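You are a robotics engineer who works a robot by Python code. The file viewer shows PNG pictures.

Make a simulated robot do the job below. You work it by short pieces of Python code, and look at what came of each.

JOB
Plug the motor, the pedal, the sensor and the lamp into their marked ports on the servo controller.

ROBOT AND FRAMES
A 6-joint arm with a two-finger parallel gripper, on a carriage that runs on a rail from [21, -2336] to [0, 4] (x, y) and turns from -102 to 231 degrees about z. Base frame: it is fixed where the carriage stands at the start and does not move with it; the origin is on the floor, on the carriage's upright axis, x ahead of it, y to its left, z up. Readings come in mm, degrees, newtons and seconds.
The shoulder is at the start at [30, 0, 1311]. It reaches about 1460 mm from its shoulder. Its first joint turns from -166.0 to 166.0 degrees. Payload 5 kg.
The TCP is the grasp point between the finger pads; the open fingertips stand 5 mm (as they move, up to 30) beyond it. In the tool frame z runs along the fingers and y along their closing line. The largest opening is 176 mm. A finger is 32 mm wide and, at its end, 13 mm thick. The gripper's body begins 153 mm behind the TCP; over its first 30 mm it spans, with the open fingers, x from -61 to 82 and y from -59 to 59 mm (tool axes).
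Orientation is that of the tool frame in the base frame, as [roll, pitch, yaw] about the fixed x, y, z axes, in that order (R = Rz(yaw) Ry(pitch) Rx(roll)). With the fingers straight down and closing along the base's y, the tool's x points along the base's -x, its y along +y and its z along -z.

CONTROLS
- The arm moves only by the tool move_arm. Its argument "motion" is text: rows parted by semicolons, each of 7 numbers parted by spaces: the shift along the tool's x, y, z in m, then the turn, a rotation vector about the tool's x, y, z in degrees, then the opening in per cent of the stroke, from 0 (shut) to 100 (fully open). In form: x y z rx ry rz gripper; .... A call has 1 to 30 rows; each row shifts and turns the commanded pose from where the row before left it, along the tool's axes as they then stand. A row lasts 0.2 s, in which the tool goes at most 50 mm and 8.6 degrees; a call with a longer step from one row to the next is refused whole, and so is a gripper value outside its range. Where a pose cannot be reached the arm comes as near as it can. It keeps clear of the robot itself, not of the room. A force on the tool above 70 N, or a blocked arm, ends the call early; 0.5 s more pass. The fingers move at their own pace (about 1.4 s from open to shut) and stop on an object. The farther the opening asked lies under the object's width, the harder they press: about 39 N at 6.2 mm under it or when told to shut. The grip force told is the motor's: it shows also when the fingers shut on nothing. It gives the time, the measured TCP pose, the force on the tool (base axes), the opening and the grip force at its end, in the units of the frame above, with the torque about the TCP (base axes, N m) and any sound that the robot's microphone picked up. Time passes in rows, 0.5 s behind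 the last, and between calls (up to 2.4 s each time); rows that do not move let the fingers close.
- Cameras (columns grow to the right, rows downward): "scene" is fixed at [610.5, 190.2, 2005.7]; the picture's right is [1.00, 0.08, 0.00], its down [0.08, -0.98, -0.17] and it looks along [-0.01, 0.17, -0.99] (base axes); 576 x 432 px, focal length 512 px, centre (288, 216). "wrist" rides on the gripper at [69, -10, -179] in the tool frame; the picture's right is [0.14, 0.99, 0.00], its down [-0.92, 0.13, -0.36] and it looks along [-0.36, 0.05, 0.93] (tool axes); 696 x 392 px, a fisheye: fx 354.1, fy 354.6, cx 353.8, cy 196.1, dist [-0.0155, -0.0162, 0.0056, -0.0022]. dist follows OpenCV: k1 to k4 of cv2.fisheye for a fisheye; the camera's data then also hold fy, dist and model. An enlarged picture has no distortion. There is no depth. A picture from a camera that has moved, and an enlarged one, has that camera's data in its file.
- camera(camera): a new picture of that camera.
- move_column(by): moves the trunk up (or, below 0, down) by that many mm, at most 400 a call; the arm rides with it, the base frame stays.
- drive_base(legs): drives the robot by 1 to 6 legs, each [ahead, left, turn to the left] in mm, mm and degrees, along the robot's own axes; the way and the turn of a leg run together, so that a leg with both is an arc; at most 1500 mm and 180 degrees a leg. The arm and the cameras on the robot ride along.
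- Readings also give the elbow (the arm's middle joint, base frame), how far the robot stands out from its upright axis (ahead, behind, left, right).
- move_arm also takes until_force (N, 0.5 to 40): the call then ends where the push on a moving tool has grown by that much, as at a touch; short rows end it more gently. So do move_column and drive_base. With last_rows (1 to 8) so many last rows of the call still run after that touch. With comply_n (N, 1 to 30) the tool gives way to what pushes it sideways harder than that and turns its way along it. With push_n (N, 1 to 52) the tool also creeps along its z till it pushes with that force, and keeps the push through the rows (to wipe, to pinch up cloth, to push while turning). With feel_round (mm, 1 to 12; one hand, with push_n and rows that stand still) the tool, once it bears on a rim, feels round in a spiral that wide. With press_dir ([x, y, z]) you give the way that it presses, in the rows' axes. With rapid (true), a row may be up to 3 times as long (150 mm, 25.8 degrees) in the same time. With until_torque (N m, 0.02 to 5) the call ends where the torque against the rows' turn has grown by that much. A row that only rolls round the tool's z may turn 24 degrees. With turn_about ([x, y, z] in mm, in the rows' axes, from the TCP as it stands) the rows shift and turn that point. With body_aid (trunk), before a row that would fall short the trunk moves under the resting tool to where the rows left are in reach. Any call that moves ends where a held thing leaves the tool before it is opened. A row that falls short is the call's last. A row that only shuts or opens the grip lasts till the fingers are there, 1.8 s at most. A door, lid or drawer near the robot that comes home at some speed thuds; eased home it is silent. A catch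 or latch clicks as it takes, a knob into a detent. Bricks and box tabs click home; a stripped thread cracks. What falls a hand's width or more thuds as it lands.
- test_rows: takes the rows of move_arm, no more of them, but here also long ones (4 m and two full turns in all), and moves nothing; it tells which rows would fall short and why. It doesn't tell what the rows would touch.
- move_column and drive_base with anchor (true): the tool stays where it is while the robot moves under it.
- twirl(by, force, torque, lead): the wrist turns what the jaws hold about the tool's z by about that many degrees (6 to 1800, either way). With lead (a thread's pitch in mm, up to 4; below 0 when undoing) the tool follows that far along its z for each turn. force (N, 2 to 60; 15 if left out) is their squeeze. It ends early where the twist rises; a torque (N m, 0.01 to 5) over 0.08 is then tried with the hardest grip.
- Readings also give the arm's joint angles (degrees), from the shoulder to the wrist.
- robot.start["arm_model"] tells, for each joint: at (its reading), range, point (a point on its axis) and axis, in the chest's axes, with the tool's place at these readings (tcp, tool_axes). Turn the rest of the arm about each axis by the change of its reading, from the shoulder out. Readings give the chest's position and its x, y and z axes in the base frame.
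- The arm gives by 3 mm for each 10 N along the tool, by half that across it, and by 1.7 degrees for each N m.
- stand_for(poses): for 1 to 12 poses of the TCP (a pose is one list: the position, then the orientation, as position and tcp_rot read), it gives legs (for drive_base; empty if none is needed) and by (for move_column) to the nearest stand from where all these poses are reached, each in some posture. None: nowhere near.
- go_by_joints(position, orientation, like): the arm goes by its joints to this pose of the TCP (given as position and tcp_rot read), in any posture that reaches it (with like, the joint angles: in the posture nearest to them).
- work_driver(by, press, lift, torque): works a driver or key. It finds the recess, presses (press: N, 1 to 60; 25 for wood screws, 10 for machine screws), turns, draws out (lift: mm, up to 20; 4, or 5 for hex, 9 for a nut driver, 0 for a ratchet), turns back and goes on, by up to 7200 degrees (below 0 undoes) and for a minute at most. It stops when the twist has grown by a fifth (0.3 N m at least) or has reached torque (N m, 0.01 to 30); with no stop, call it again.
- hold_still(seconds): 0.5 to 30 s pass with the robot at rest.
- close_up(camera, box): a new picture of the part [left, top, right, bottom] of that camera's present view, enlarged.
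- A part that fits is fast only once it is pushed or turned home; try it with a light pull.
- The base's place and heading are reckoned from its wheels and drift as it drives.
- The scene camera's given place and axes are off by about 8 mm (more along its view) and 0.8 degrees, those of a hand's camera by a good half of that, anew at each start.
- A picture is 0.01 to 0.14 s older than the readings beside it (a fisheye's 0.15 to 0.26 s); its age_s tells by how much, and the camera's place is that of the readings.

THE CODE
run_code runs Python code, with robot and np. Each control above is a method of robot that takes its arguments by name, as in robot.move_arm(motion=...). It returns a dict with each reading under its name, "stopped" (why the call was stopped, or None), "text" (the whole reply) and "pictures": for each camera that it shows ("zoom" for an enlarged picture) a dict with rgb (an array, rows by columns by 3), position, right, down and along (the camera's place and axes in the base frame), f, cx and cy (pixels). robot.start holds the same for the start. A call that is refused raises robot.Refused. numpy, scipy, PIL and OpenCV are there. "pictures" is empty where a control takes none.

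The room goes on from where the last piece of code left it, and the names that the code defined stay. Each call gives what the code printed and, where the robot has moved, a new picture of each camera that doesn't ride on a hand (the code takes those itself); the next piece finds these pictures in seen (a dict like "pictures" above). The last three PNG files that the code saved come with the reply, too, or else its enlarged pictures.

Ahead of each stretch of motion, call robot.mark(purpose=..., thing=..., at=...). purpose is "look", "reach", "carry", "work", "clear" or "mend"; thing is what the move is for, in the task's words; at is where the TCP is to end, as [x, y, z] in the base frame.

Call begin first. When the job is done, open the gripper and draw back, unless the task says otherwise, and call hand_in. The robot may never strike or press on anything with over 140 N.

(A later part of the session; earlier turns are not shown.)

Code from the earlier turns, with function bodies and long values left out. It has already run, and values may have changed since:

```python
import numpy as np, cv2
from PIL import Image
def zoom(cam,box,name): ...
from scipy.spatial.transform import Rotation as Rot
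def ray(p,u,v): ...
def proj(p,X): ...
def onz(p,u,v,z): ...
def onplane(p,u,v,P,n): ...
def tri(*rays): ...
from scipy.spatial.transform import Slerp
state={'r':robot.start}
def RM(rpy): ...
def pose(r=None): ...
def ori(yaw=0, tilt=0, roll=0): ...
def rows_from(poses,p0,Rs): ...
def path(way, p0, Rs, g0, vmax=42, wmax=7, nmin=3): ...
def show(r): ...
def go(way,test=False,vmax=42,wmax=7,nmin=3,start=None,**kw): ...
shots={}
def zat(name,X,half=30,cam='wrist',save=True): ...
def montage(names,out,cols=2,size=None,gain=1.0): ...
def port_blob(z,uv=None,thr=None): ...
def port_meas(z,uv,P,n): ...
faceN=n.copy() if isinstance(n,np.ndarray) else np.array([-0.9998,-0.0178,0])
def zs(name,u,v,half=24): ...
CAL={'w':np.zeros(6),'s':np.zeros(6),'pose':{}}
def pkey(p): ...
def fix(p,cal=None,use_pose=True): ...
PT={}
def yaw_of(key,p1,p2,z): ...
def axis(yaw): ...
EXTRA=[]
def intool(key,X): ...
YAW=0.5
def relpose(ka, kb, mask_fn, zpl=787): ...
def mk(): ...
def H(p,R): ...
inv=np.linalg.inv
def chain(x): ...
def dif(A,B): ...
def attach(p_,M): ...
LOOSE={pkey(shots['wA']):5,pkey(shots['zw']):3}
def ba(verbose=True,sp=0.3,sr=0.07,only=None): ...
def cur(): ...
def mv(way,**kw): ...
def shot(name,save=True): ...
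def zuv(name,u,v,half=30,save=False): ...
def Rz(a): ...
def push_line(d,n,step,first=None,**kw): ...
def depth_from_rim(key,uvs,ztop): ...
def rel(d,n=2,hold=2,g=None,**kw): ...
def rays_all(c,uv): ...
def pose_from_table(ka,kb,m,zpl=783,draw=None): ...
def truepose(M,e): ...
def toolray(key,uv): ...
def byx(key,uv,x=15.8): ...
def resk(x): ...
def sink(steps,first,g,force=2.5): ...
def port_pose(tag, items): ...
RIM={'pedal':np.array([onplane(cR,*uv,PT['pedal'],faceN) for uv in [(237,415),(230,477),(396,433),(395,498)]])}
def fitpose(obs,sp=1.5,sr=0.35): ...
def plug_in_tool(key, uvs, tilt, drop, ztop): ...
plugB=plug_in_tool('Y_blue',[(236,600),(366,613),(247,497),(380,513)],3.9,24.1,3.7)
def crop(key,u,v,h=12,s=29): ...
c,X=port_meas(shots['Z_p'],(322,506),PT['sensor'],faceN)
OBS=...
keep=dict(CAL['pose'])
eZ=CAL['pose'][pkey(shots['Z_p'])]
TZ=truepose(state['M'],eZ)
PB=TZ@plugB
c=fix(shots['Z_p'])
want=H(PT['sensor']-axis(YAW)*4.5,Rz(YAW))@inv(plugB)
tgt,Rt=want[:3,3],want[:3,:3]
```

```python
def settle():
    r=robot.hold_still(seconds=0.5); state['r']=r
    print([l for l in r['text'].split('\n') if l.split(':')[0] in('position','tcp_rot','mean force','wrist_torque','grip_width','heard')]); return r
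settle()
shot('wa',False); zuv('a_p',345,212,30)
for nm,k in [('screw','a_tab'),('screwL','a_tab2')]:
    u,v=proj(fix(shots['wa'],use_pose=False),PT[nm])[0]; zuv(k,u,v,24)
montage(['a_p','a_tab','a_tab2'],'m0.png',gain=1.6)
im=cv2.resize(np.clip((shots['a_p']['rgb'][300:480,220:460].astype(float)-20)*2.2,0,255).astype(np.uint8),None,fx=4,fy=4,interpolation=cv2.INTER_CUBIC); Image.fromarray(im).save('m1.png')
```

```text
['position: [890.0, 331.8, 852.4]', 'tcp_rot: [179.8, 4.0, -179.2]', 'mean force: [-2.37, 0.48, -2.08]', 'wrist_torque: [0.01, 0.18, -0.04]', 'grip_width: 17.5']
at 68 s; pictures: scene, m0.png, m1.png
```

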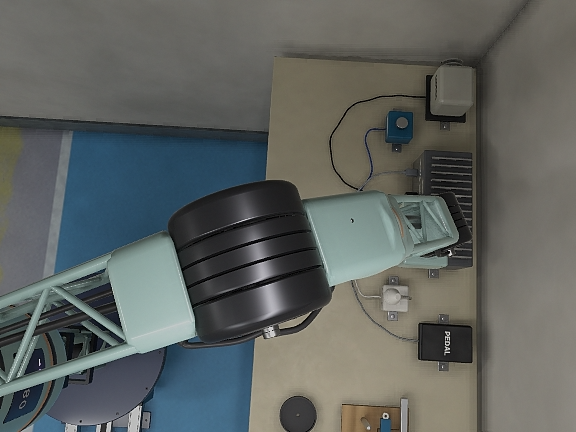

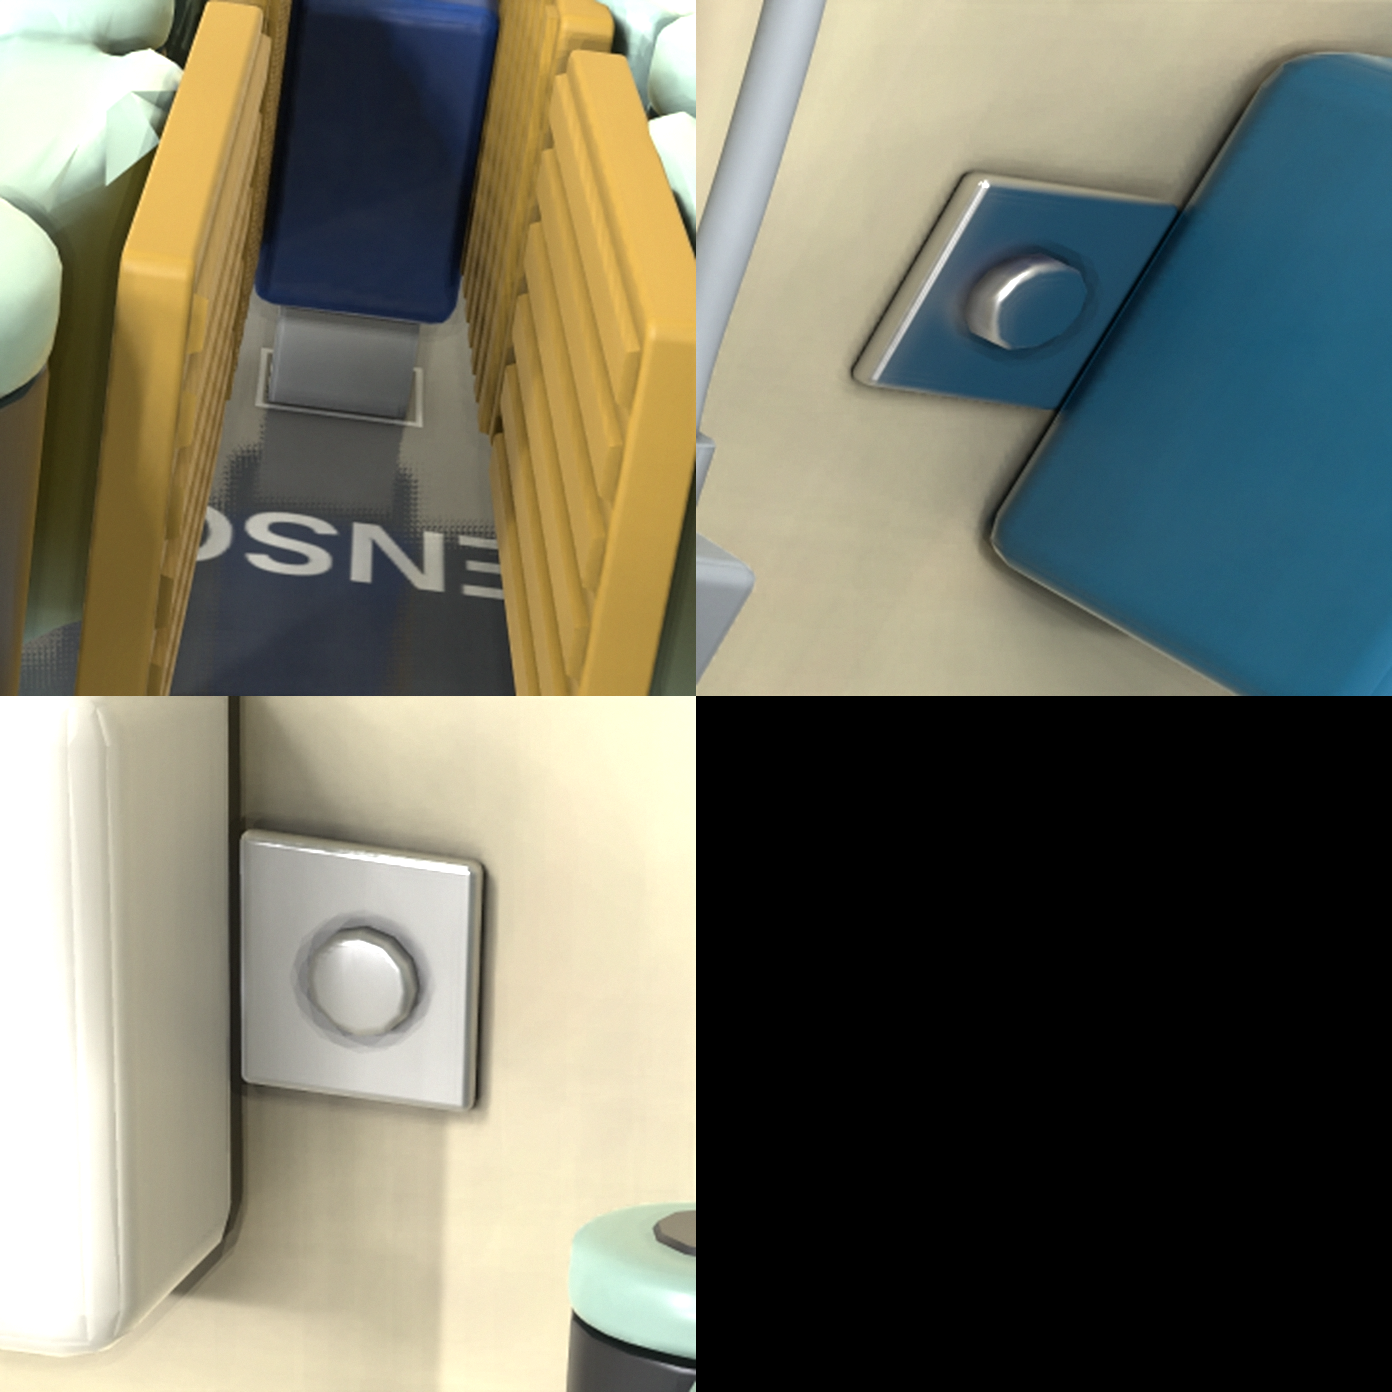

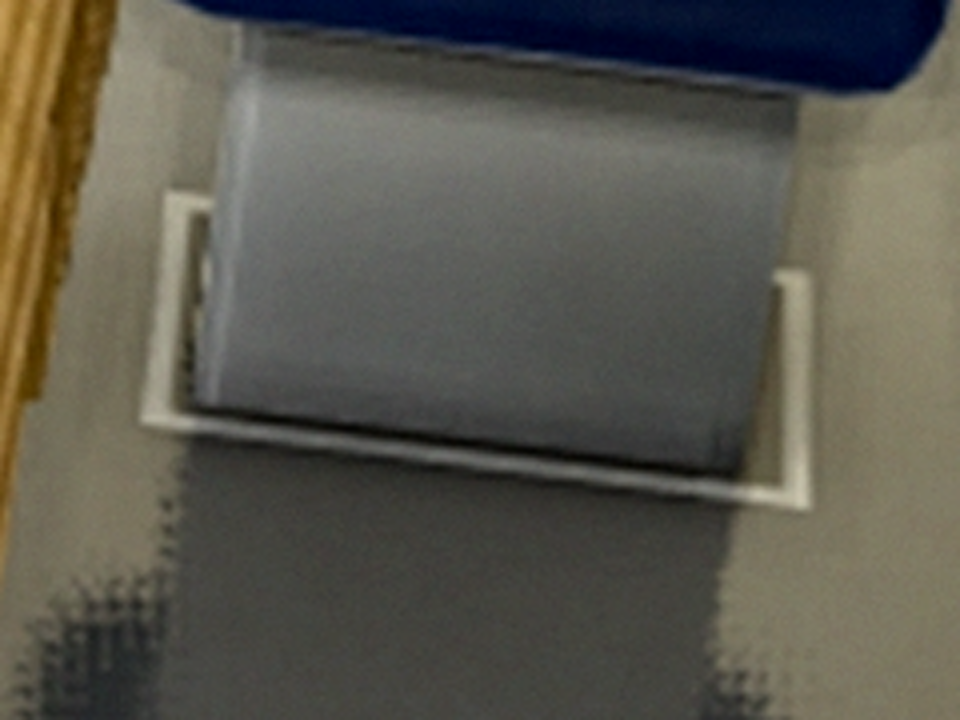

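```python
state['M'][:3,3]+=[5.0,0,0]; state['bias']=np.array([0.,0,0])
p_,R_=cur()
robot.mark(purpose='work',thing="the sensor's plug",at=[float(v) for v in p_+axis(YAW)*10])
r=push_line(axis(YAW),16,0.97,first=[0,0.2,-0.6],until_force=22)
shot('wb',False); zuv('b_p',345,212,30); montage(['b_p'],'m0.png',cols=1,gain=1.6)
```

```text
time: 71.3
position: [900.0, 332.4, 853.1]
tcp_rot: [179.8, 3.6, -179.3]
contact_force: [-17.9, -0.3, 4.5]
wrist_torque: [-0.01, 0.22, 0.01]
grip_width: 16.7
finger_force: 38.2
heard: snap
at 71 s; pictures: scene, m0.png
```

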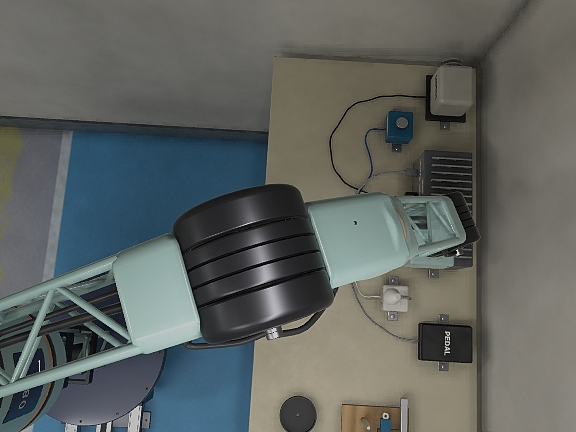

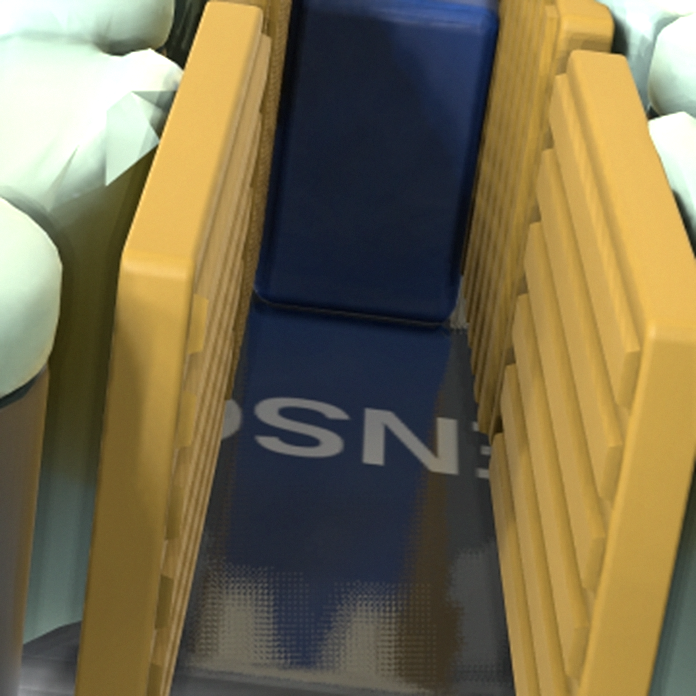

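```python
p_,R_=cur()
robot.mark(purpose='work',thing="the sensor's plug",at=[float(v) for v in p_-axis(YAW)*7.7])
r=rel(-axis(YAW)*7.7+[0,0.3,0],n=5,hold=3)
shot('wc'); zuv('c_p',345,212,30); montage(['c_p'],'m0.png',cols=1,gain=1.6)
```

```text
time: 73.0
position: [899.7, 332.5, 852.8]
tcp_rot: [179.8, 4.3, -179.5]
contact_force: [-2.1, -3.1, 2.7]
mean force: [-2.32, -3.09, 2.29]
wrist_torque: [-0.09, 0.04, -0.04]
grip_width: 16.7
finger_force: 38.4
at 73 s; pictures: scene, wc.png, m0.png
```

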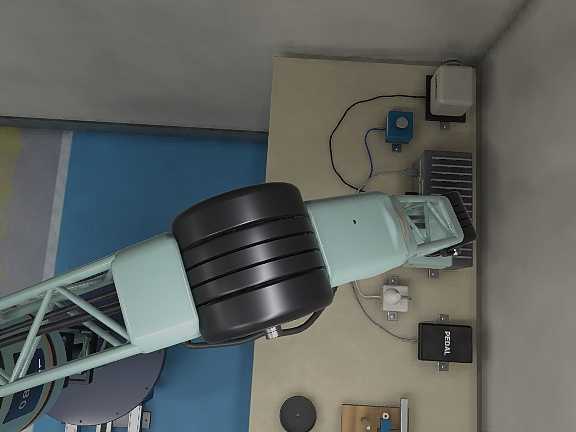

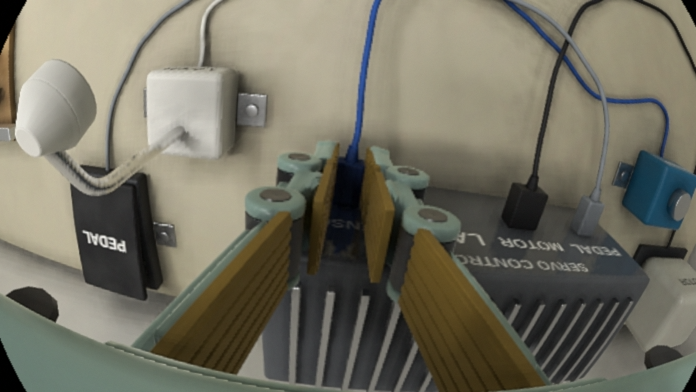

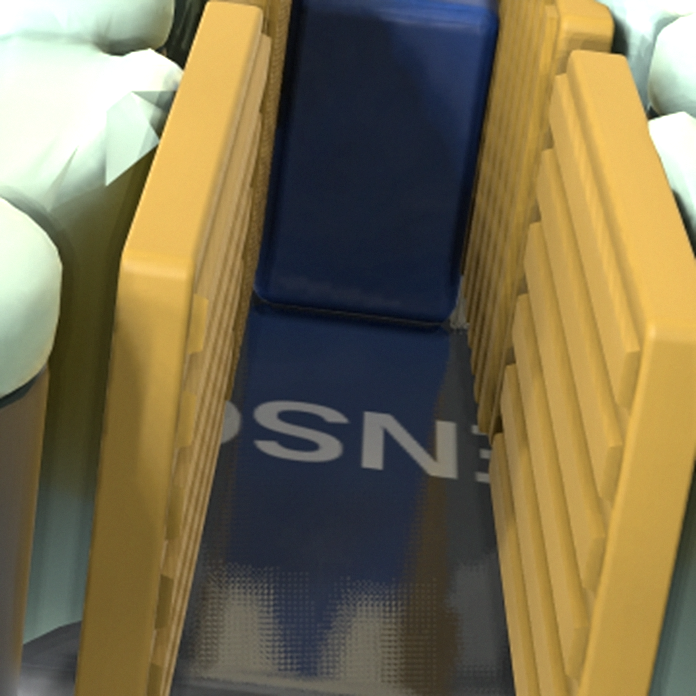

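```python
r=rel(-axis(YAW)*2.1+[0,-0.7,0.3],n=2,hold=3)
fx=float(r['text'].split('mean force: [')[1].split(',')[0])
assert fx>2.3
p_,R_=cur()
yw=6.4; wc_=PT['w_boot']+axis(yw)*22.5
hov=wc_-axis(yw)*6.5; hov[2]=845
robot.mark(purpose='clear',thing="the sensor's plug",at=[float(v) for v in p_+[-10,0,45]])
ps=[(p_,R_,17)]+path([(p_+[-8,0,45],R_,17)],p_,R_,17,vmax=30)
r=robot.move_arm(motion=rows_from(ps,p_,R_)); state['r']=r; state['g']=17; state['M']=H(ps[-1][0],R_); show(r)
robot.mark(purpose='reach',thing="the lamp's plug",at=[float(v) for v in hov])
r=mv([(np.array([760,362,895]),ori(4,4),16),(hov+[4,0,20],ori(yw,4),15),(hov,ori(yw,4),15)],vmax=36)
settle()
shot('wd'); zuv('d_white',350,175,50,True);
```

```text
time: 74.1
position: [899.6, 332.4, 852.8]
tcp_rot: [179.8, 4.4, -179.4]
contact_force: [4.6, -0.9, -1.9]
mean force: [3.75, -0.72, -0.96]
wrist_torque: [-0.02, -0.04, 0.0]
grip_width: 16.7
finger_force: 39.0
{'time': 76.2, 'position': [889.5, 332.2, 897.3], 'tcp_rot': [179.9, 4.0, -179.4], 'contact_force': [-0.4, -0.9, 0.8], 'wrist_torque': [-0.05, 0.02, 0.01], 'grip_width': 29.6, 'finger_force': 0.0, 'stopped': None}
{'time': 78.5, 'position': [679.3, 378.1, 843.1], 'tcp_rot': [179.7, 4.2, -173.6], 'contact_force': [-0.3, -0.7, 1.0], 'wrist_torque': [0.0, -0.04, 0.07], 'grip_width': 26.7, 'finger_force': 0.0, 'stopped': None}
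reading-chain [ 1.35 -0.22 -1.9   0.32 -0.17  0.02]
['position: [679.6, 378.1, 843.2]', 'tcp_rot: [179.6, 4.1, -173.5]', 'mean force: [-0.25, -0.16, 0.14]', 'wrist_torque: [0.01, 0.01, -0.01]', 'grip_width: 26.7']
at 79 s; pictures: scene, wd.png, d_white.png
```

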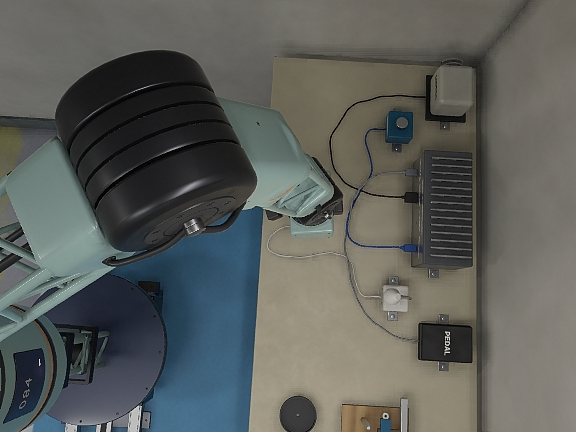

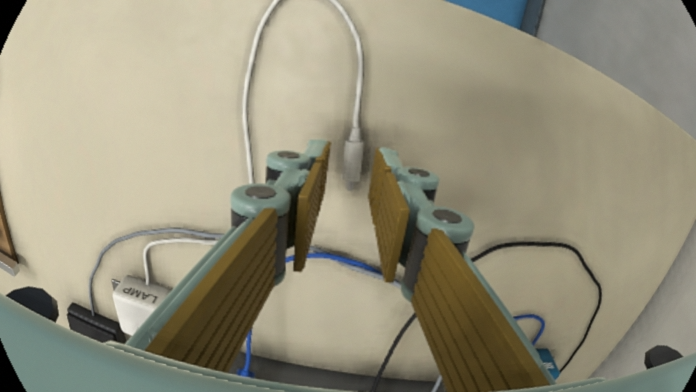

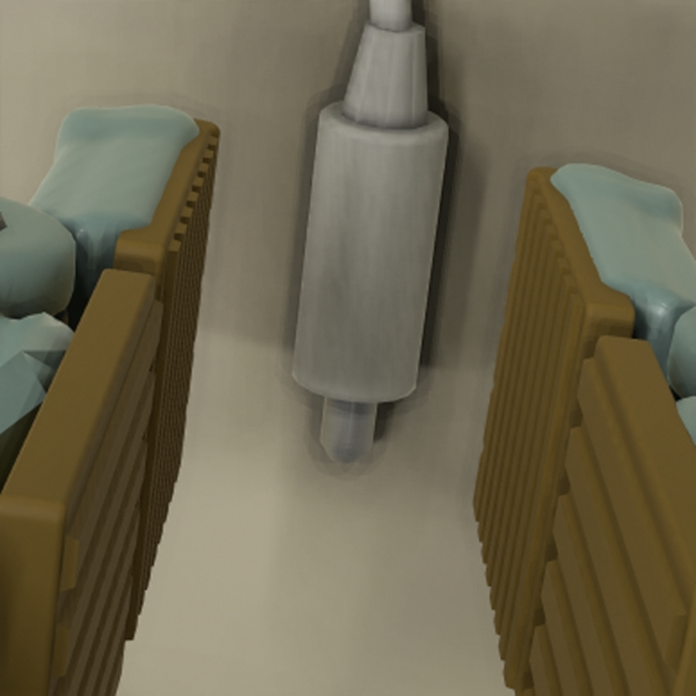

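```python
state['M']=H([679.3,378.2,843.6],Rot.from_rotvec([0.3,-0.15,0.05],degrees=True).as_matrix()@ori(yw,4))
attach(shots['d_white'],state['M']); c=fix(shots['d_white'])
P=np.array([onz(c,*uv,786.8) for uv in [(319,115),(292,380),(447,125),(417,390),(345,463)]]); print(P)
cw=P[:4].mean(0); d=(P[1]+P[3]-P[0]-P[2]); yw2=np.degrees(np.arctan2(d[1],d[0])); print(cw,yw2,np.linalg.norm(d)/2,np.linalg.norm(P[0]-P[2]))
```

```text
[[672.06 372.68 786.8 ]
 [699.94 376.74 786.8 ]
 [669.89 385.06 786.8 ]
 [697.8  389.45 786.8 ]
 [707.66 384.3  786.8 ]]
[684.92 380.98 786.8 ] 8.609136821119279 28.2128007243483 12.565214440278554
at 79 s; pictures: none, as the robot has not moved
```

```python
yw=8.3; Gw=cw-axis(yw)*6.6; Rw=ori(yw,3)
robot.mark(purpose='reach',thing="the lamp's plug",at=[float(Gw[0]),float(Gw[1]),809.])
p_,R_=cur(); sl=Slerp([0,1],Rot.from_matrix([R_,Rw])); ps=[]
for k,s in enumerate(np.cumsum([3,4.8,4.8,4.8,4.5,4,3,2,1.3]+[0.9]*9)):
    f=min(1,(k+1)/4); q=p_+(Gw-p_)*f; q[2]=p_[2]-s; ps.append((q,sl(f).as_matrix(),11.5))
r=robot.move_arm(motion=rows_from(ps,p_,R_),until_force=2.5); state['r']=r; state['g']=11.5; show(r)
state['M']=H([Gw[0],Gw[1],r['position'][2]],Rw)
shot('we',False); zuv('e_white',350,185,50,True);
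```

```text
{'time': 82.2, 'position': [678.4, 381.1, 809.0], 'tcp_rot': [180.0, 3.0, -171.7], 'contact_force': [-0.7, 0.4, -0.2], 'wrist_torque': [-0.01, -0.01, -0.01], 'grip_width': 19.7, 'finger_force': 0.1, 'stopped': "stopped in row 14: the force on the tool changed by as much as was asked; the commanded pose now lies on the row's line, as far along as the tool got"}
at 82 s; pictures: scene, e_white.png
```

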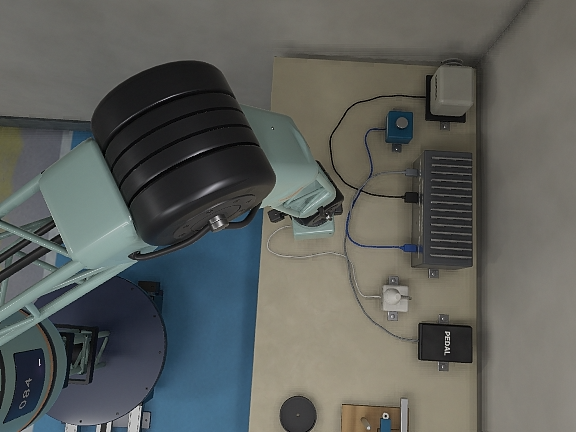

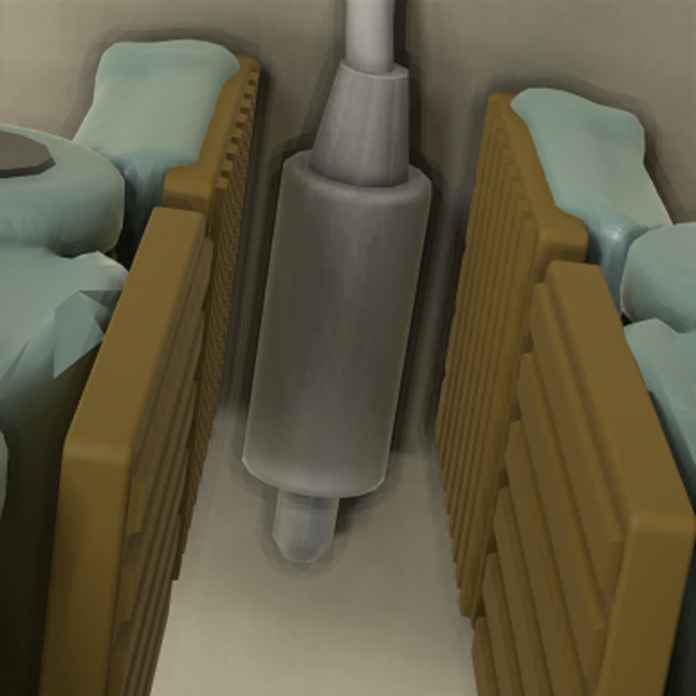

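```python
r=rel([0,-0.3,-0.3],n=1,hold=3,g=0)
shot('wf',False); zuv('f_white',350,185,50,True);
```

```text
time: 83.6
position: [678.4, 381.1, 809.0]
tcp_rot: [180.0, 3.0, -171.7]
contact_force: [0.4, 0.1, -0.7]
mean force: [0.04, -0.19, -0.43]
wrist_torque: [0.03, -0.02, 0.01]
grip_width: 12.9
finger_force: 38.4
at 84 s; pictures: scene, f_white.png
```

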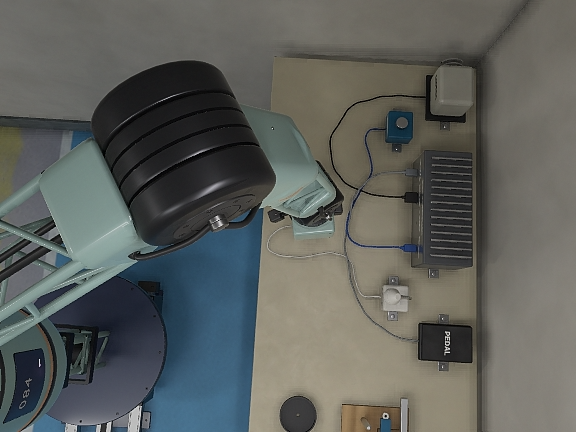

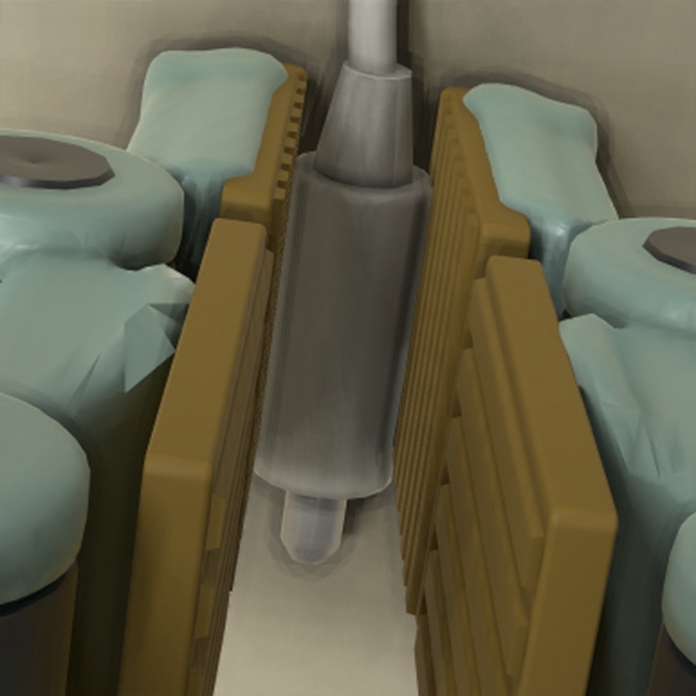

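```python
plugW=plug_in_tool('f_white',[(281,538),(341,545),(286,492),(347,500),(255,470),(391,482),(297,168),(429,180)],3.0,23.7,0.0)
tp=plug_in_tool('f_white',[(308,565),(308,565)],3.0,23.7,1.8)
R3=ori(0,3); tw=R3@plugW[:3,3]; tw[0]=(R3@tp[:3,3])[0]; print(tw)
plugW=inv(H([0,0,0],R3))@H(tw,np.eye(3))
state['M']=H([678.4,381.0,809.5],Rw)
want=H(PT['lamp']-axis(YAW)*10+[0,0,0.5],Rz(YAW))@inv(plugW); pre,Rp=want[:3,3],want[:3,:3]; print(pre)
robot.mark(purpose='carry',thing="the lamp's plug",at=[float(v) for v in pre])
p_,R_=cur()
way=[(p_+[4,0.5,36],R_,0),(np.array([780,388,872]),Rp,0),(pre+[-40,0,5],Rp,0),(pre-[14,0,0],Rp,0),(pre,Rp,0)]
r=mv(way,vmax=19)
settle()
shot('wg'); zuv('g_p',345,215,30); zuv('g_white',350,185,50)
for nm,k in [('screw','g_tab'),('screwL','g_tab2')]:
    u,v=proj(fix(shots['wg'],use_pose=False),PT[nm])[0]; zuv(k,u,v,24)
montage(['g_p','g_white','g_tab','g_tab2'],'m0.png',gain=1.5)
```

```text
[[ 28.36  -2.67 -23.7 ]
 [ 28.3    2.84 -23.7 ]
 [ 23.68  -2.8  -23.7 ]
 [ 23.7    2.77 -23.7 ]
 [ 21.9   -5.84 -23.7 ]
 [ 21.35   6.45 -23.7 ]
 [ -6.83  -5.71 -23.7 ]
 [ -7.36   5.59 -23.7 ]]
[[ 29.83   0.05 -21.9 ]
 [ 29.83   0.05 -21.9 ]]
[ 29.83   0.08 -23.7 ]
[882.92 391.18 853.16]
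{'time': 87.0, 'position': [884.0, 389.5, 852.1], 'tcp_rot': [179.9, 3.2, -179.0], 'contact_force': [0.0, 1.1, -0.1], 'wrist_torque': [0.02, -0.01, 0.02], 'grip_width': 12.9, 'finger_force': 38.6, 'stopped': None}
reading-chain [ 1.08 -1.68 -1.06  0.1  -0.2   0.51]
['position: [883.8, 389.6, 852.2]', 'tcp_rot: [179.9, 3.3, -179.0]', 'mean force: [0.21, 0.21, -0.13]', 'wrist_torque: [-0.02, 0.0, -0.01]', 'grip_width: 12.9']
at 88 s; pictures: scene, wg.png, m0.png
```

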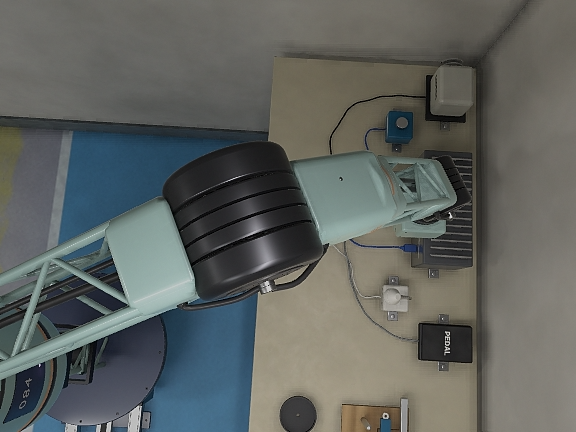

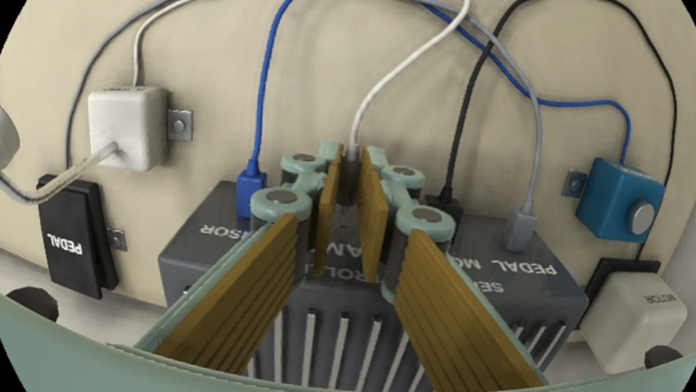

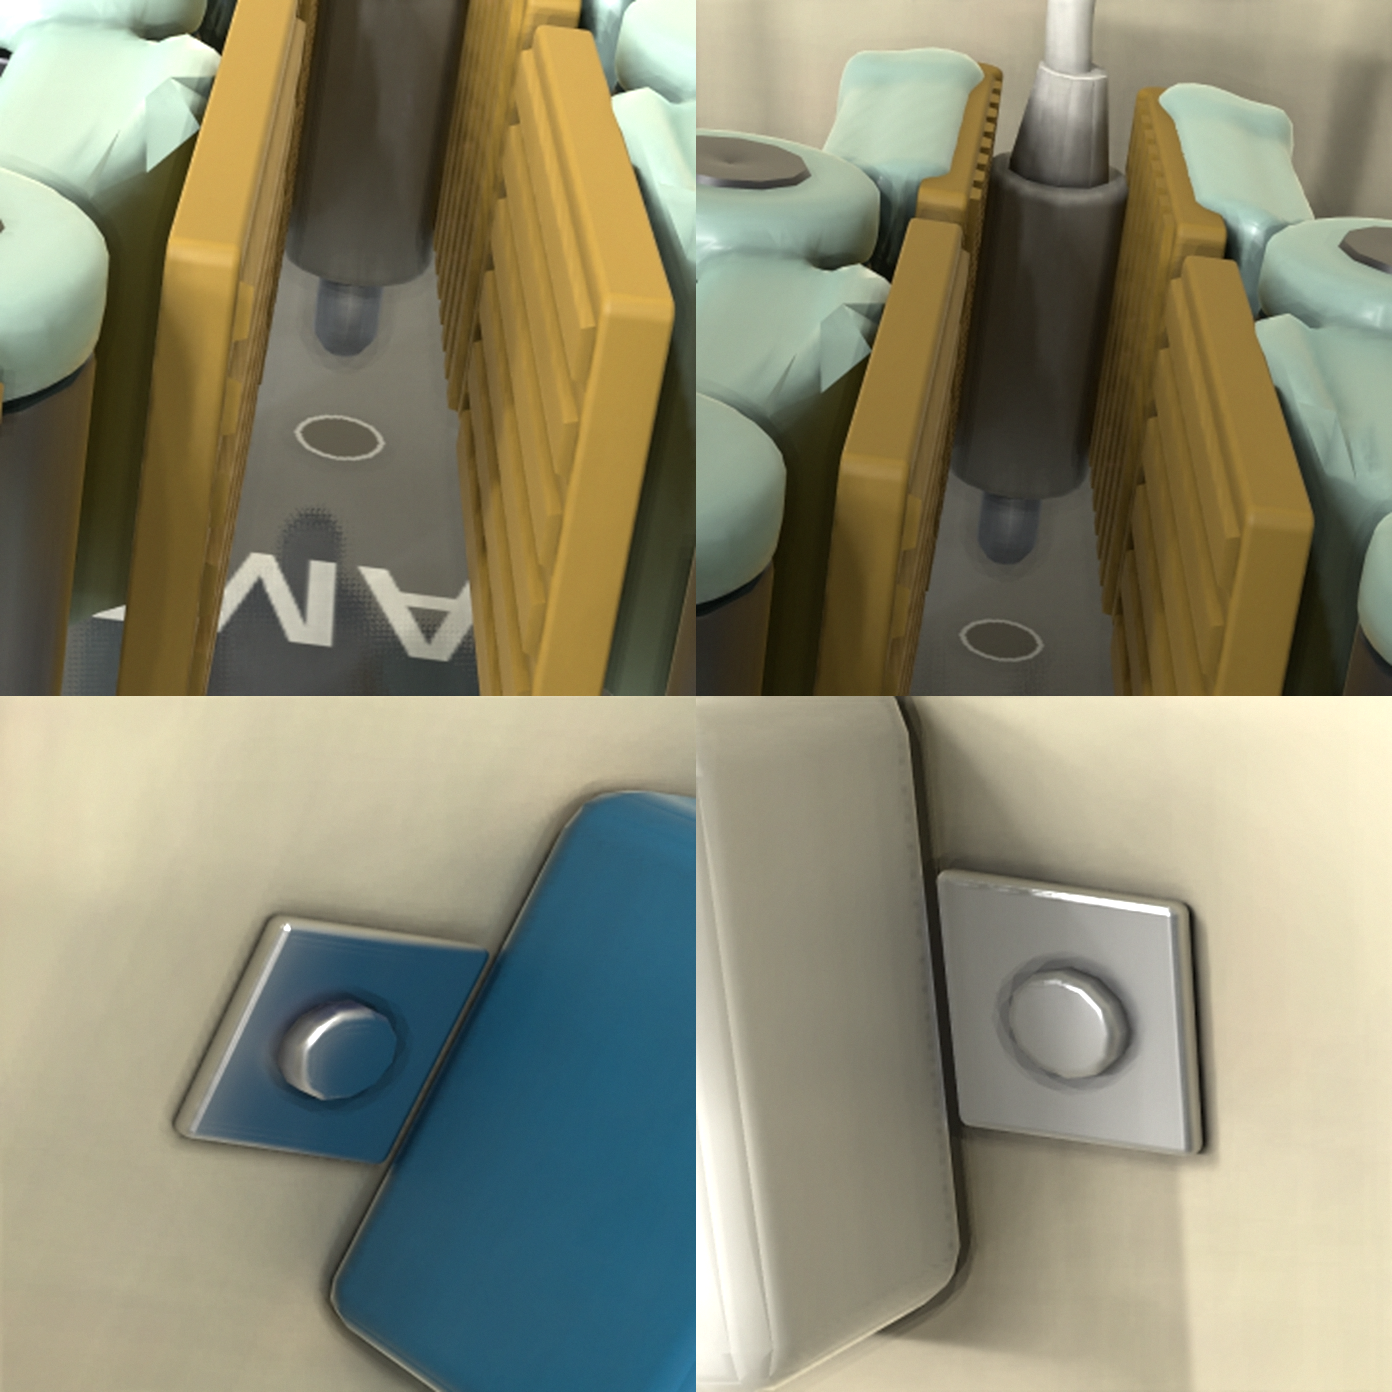

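```python
c,X=port_meas(shots['g_p'],(339,437),PT['lamp'],faceN); print(c,np.ptp(X,axis=0))
o=[(shots['g_p'],PT['lamp'],np.array(c),0.7),(shots['g_tab'],PT['screw'],np.array([351,355]),3),(shots['g_tab2'],PT['screwL'],np.array([361,332]),3)]
eg=fitpose(o); Tg=truepose(state['M'],eg); PW=Tg@plugW
print('tip',PW[:3,3],Rot.from_matrix(PW[:3,:3]).as_euler('xyz',degrees=True),'port',PT['lamp'])
c=fix(shots['g_p']); print(np.array([onz(c,*uv,PW[2,3]) for uv in [(315,328),(378,334),(319,282),(383,288)]]))
```

```text
(np.float64(339.90027958993477), np.float64(437.7688723205965)) [0.13 7.06 6.91]
fit [ 1.85 -1.08 -1.82  0.05 -0.13  0.42] sd [0.32 0.1  0.29 0.08 0.3  0.08] res [-0.1  -0.03 -0.05 -0.14  0.32  0.39]
tip [914.65 390.69 827.71] [ 0.05 -0.13  0.92] port [922.75 391.61 828.96]
[[913.23 388.05 827.71]
 [912.95 393.43 827.71]
 [908.87 387.78 827.71]
 [908.58 393.2  827.71]]
at 88 s; pictures: none, as the robot has not moved
```

```python
state['M']=Tg.copy()
want=H(PT['lamp']-axis(YAW)*2.2,Rz(YAW+0.1))@inv(plugW); tgt,Rt=want[:3,3],want[:3,:3]; print(tgt-cur()[0])
robot.mark(purpose='carry',thing="the lamp's plug",at=[float(v) for v in tgt])
r=mv([(tgt,Rt,0)],vmax=3,until_force=5)
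settle()
shot('wh',False); zuv('h_p',345,210,30)
for nm,k in [('screw','h_tab'),('screwL','h_tab2')]:
    u,v=proj(fix(shots['wh'],use_pose=False),PT[nm])[0]; zuv(k,u,v,24)
shots['tmp']={'rgb':cv2.resize(shots['h_p']['rgb'][290:464,260:434],None,fx=4,fy=4,interpolation=cv2.INTER_CUBIC)}
montage(['h_p','tmp','h_tab','h_tab2'],'m0.png',gain=1.5)
```

```text
[5.95 1.1  1.32]
{'time': 88.9, 'position': [889.0, 393.0, 855.2], 'tcp_rot': [179.9, 2.6, -179.6], 'contact_force': [-1.0, 0.2, -0.4], 'wrist_torque': [-0.01, 0.01, 0.01], 'grip_width': 12.9, 'finger_force': 38.5, 'stopped': None}
reading-chain [-1.72  1.8   2.54  0.1   0.4  -0.2 ]
['position: [889.0, 393.0, 855.0]', 'tcp_rot: [179.9, 2.7, -179.6]', 'mean force: [-0.06, 0.16, -0.72]', 'wrist_torque: [0.0, 0.01, 0.0]', 'grip_width: 12.9']
at 89 s; pictures: scene, m0.png
```

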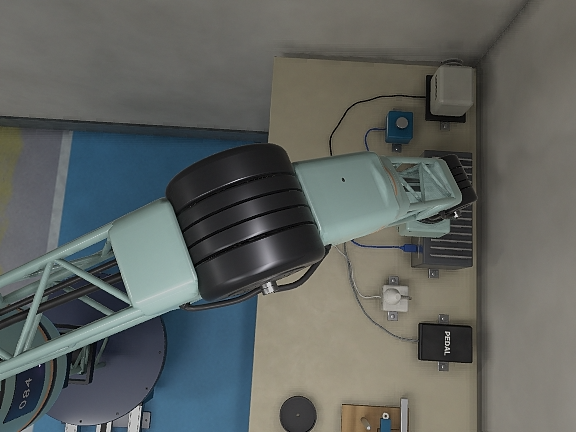

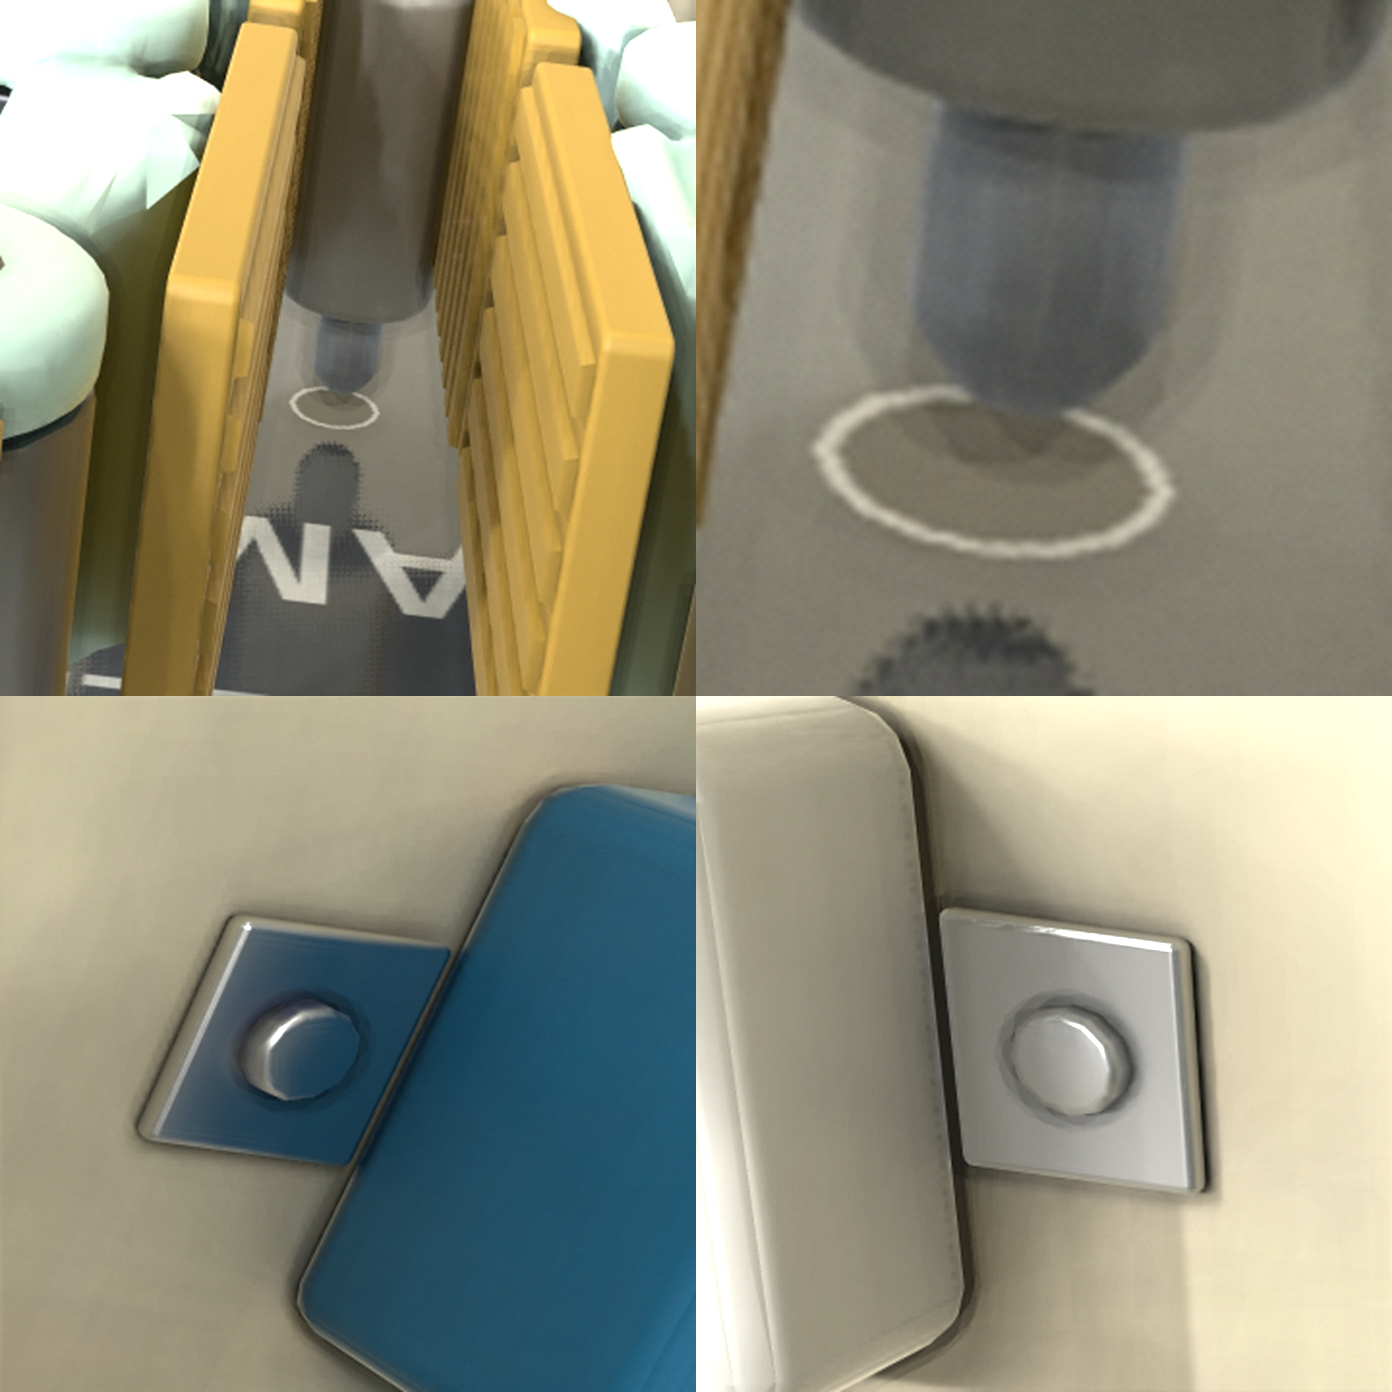

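```python
o=[(shots['h_p'],PT['lamp'],np.array([260+(993-696)/4,290+472/4]),0.7),(shots['h_tab'],PT['screw'],np.array([314,356]),3),(shots['h_tab2'],PT['screwL'],np.array([364,371]),3)]
eh=fitpose(o); Th=truepose(state['M'],eh); PW=Th@plugW
print('tip',PW[:3,3],Rot.from_matrix(PW[:3,:3]).as_euler('xyz',degrees=True),'port',PT['lamp'])
c=fix(shots['h_p']); print(np.array([onz(c,*uv,PW[2,3]) for uv in [(314.5,365),(378,371),(319,320),(383,326)]]))
```

```text
fit [-0.51  0.52  0.88 -0.01  0.21 -0.16] sd [0.32 0.09 0.3  0.08 0.3  0.07] res [-0.01  0.23 -0.05 -0.41  0.17 -0.67]
tip [919.95 392.03 829.73] [-0.01  0.21  0.44] port [922.75 391.61 828.96]
[[918.51 389.36 829.73]
 [918.27 394.79 829.73]
 [914.25 389.18 829.73]
 [914.   394.6  829.73]]
at 89 s; pictures: none, as the robot has not moved
```

```python
state['M']=Th.copy(); state['bias']=np.array([-1.0,0,0])
p_,R_=cur()
robot.mark(purpose='work',thing="the lamp's plug",at=[float(v) for v in p_+axis(YAW)*11])
r=push_line(axis(YAW),10,0.85,first=[0,-0.45,-0.65],until_force=7)
shot('wi',False); zuv('i_p',345,210,30); montage(['i_p'],'m0.png',cols=1,gain=1.6)
```

```text
time: 91.7
position: [895.7, 390.9, 853.0]
tcp_rot: [-179.9, 2.5, -179.5]
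contact_force: [-5.4, -0.5, -1.4]
wrist_torque: [0.02, 0.19, -0.04]
grip_width: 12.9
finger_force: 39.1
at 92 s; pictures: scene, m0.png
```

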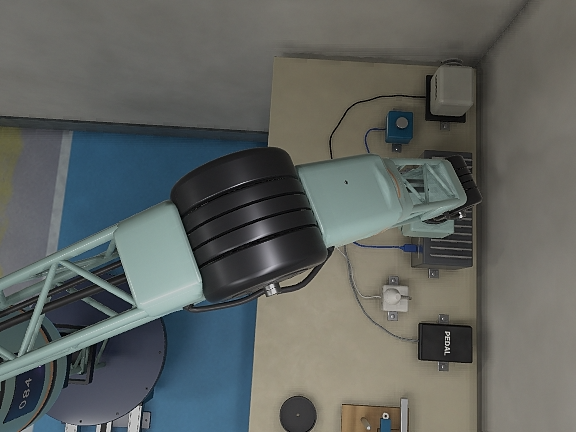

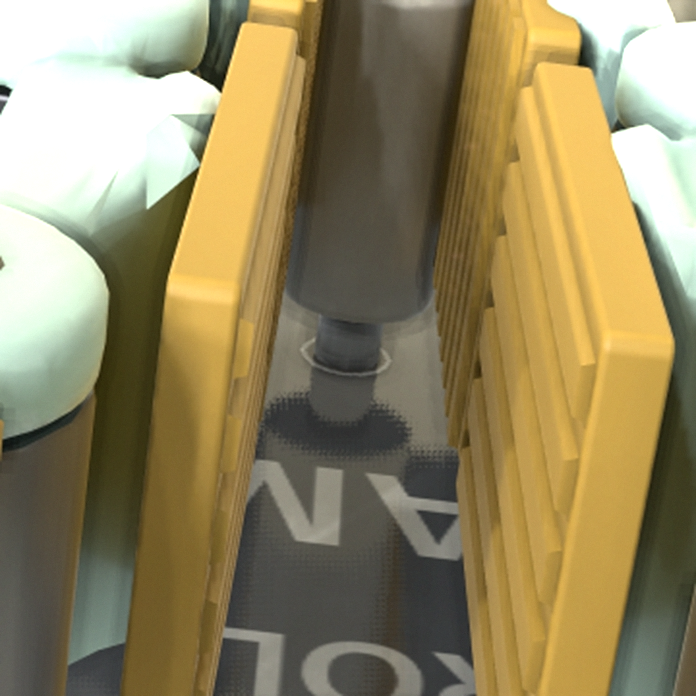

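```python
r=push_line(axis(YAW),11,0.88,first=[0,0,-0.2],until_force=18)
shot('wj',False); zuv('j_p',345,210,30); montage(['j_p'],'m0.png',cols=1,gain=1.6)
```

```text
time: 94.2
position: [902.3, 391.8, 853.2]
tcp_rot: [-179.9, 2.0, -179.7]
contact_force: [-15.5, -2.0, -0.9]
wrist_torque: [-0.06, 0.35, -0.04]
grip_width: 12.9
finger_force: 38.5
heard: snap
at 94 s; pictures: scene, m0.png
```

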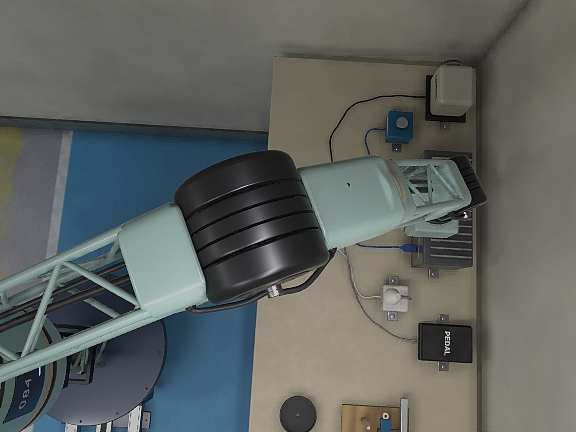

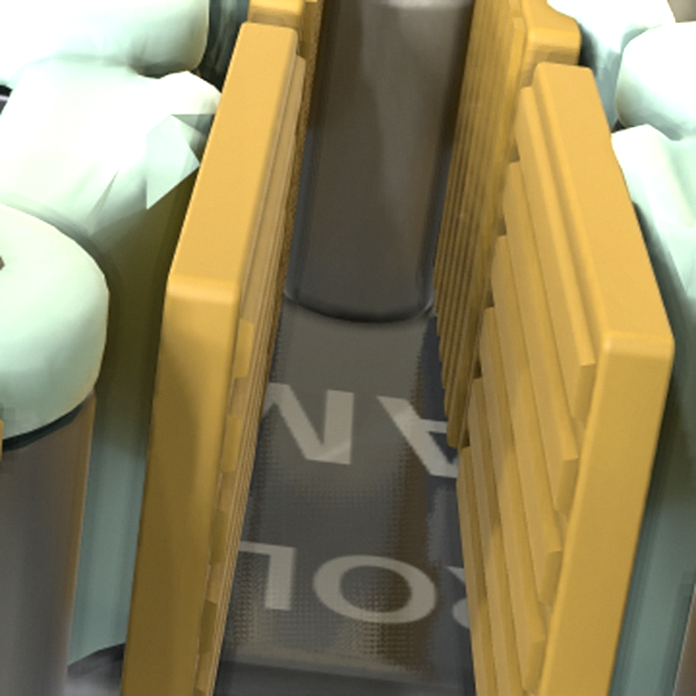

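```python
p_,R_=cur()
robot.mark(purpose='work',thing="the lamp's plug",at=[float(v) for v in p_-axis(YAW)*7.6])
r=rel(-axis(YAW)*7.6+[0,-0.5,-0.5],n=5,hold=3)
shot('wk',False); zuv('k_p',345,210,30); montage(['k_p'],'m0.png',cols=1,gain=1.6)
```

```text
time: 95.9
position: [902.0, 391.6, 852.9]
tcp_rot: [179.8, 2.9, -179.7]
contact_force: [5.5, 1.4, -4.0]
mean force: [4.61, 2.26, -3.94]
wrist_torque: [0.03, -0.02, 0.08]
grip_width: 12.9
finger_force: 39.1
at 96 s; pictures: scene, m0.png
```

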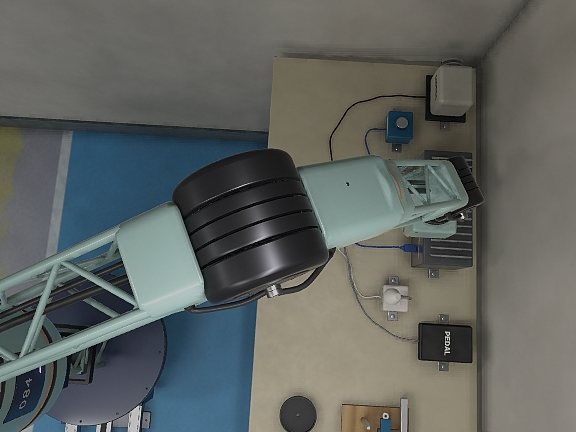

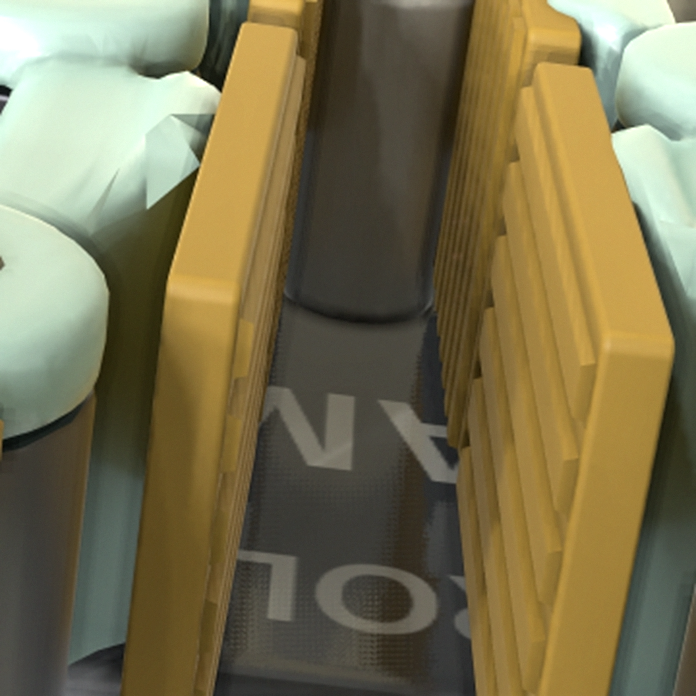

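```python
p_,R_=cur()
end=np.array([620.,420,990])
robot.mark(purpose='clear',thing="the lamp's plug",at=[float(v) for v in end])
ps=[(p_,R_,15)]+path([(p_+[-8,0,50],R_,15),(np.array([820,398,955]),ori(0,8),30),(end,ori(0,20),100)],p_,R_,15,vmax=34)
r=robot.move_arm(motion=rows_from(ps,p_,R_)); state['r']=r; state['g']=100; state['M']=H(ps[-1][0],ps[-1][1]); show(r); print([l for l in r['text'].split('\n') if 'heard' in l])
settle()
shot('wl'); z=zat('l_ports',[915,422,835],72)
z=zs('S_end',405,210,52); Image.fromarray(np.clip(z['rgb']*1.5,0,255).astype(np.uint8)).save('m1.png')
```

```text
{'time': 100.3, 'position': [618.1, 421.3, 990.2], 'tcp_rot': [179.8, 20.0, 179.8], 'contact_force': [0.9, -0.2, 0.8], 'wrist_torque': [0.02, 0.01, 0.02], 'grip_width': 175.7, 'finger_force': 0.0, 'stopped': None}
[]
['position: [618.0, 421.1, 990.0]', 'tcp_rot: [179.9, 19.9, 180.0]', 'mean force: [-0.13, -0.27, -0.23]', 'wrist_torque: [0.01, -0.02, 0.01]', 'grip_width: 175.7']
at 101 s; pictures: scene, wl.png, l_ports.png, m1.png
```

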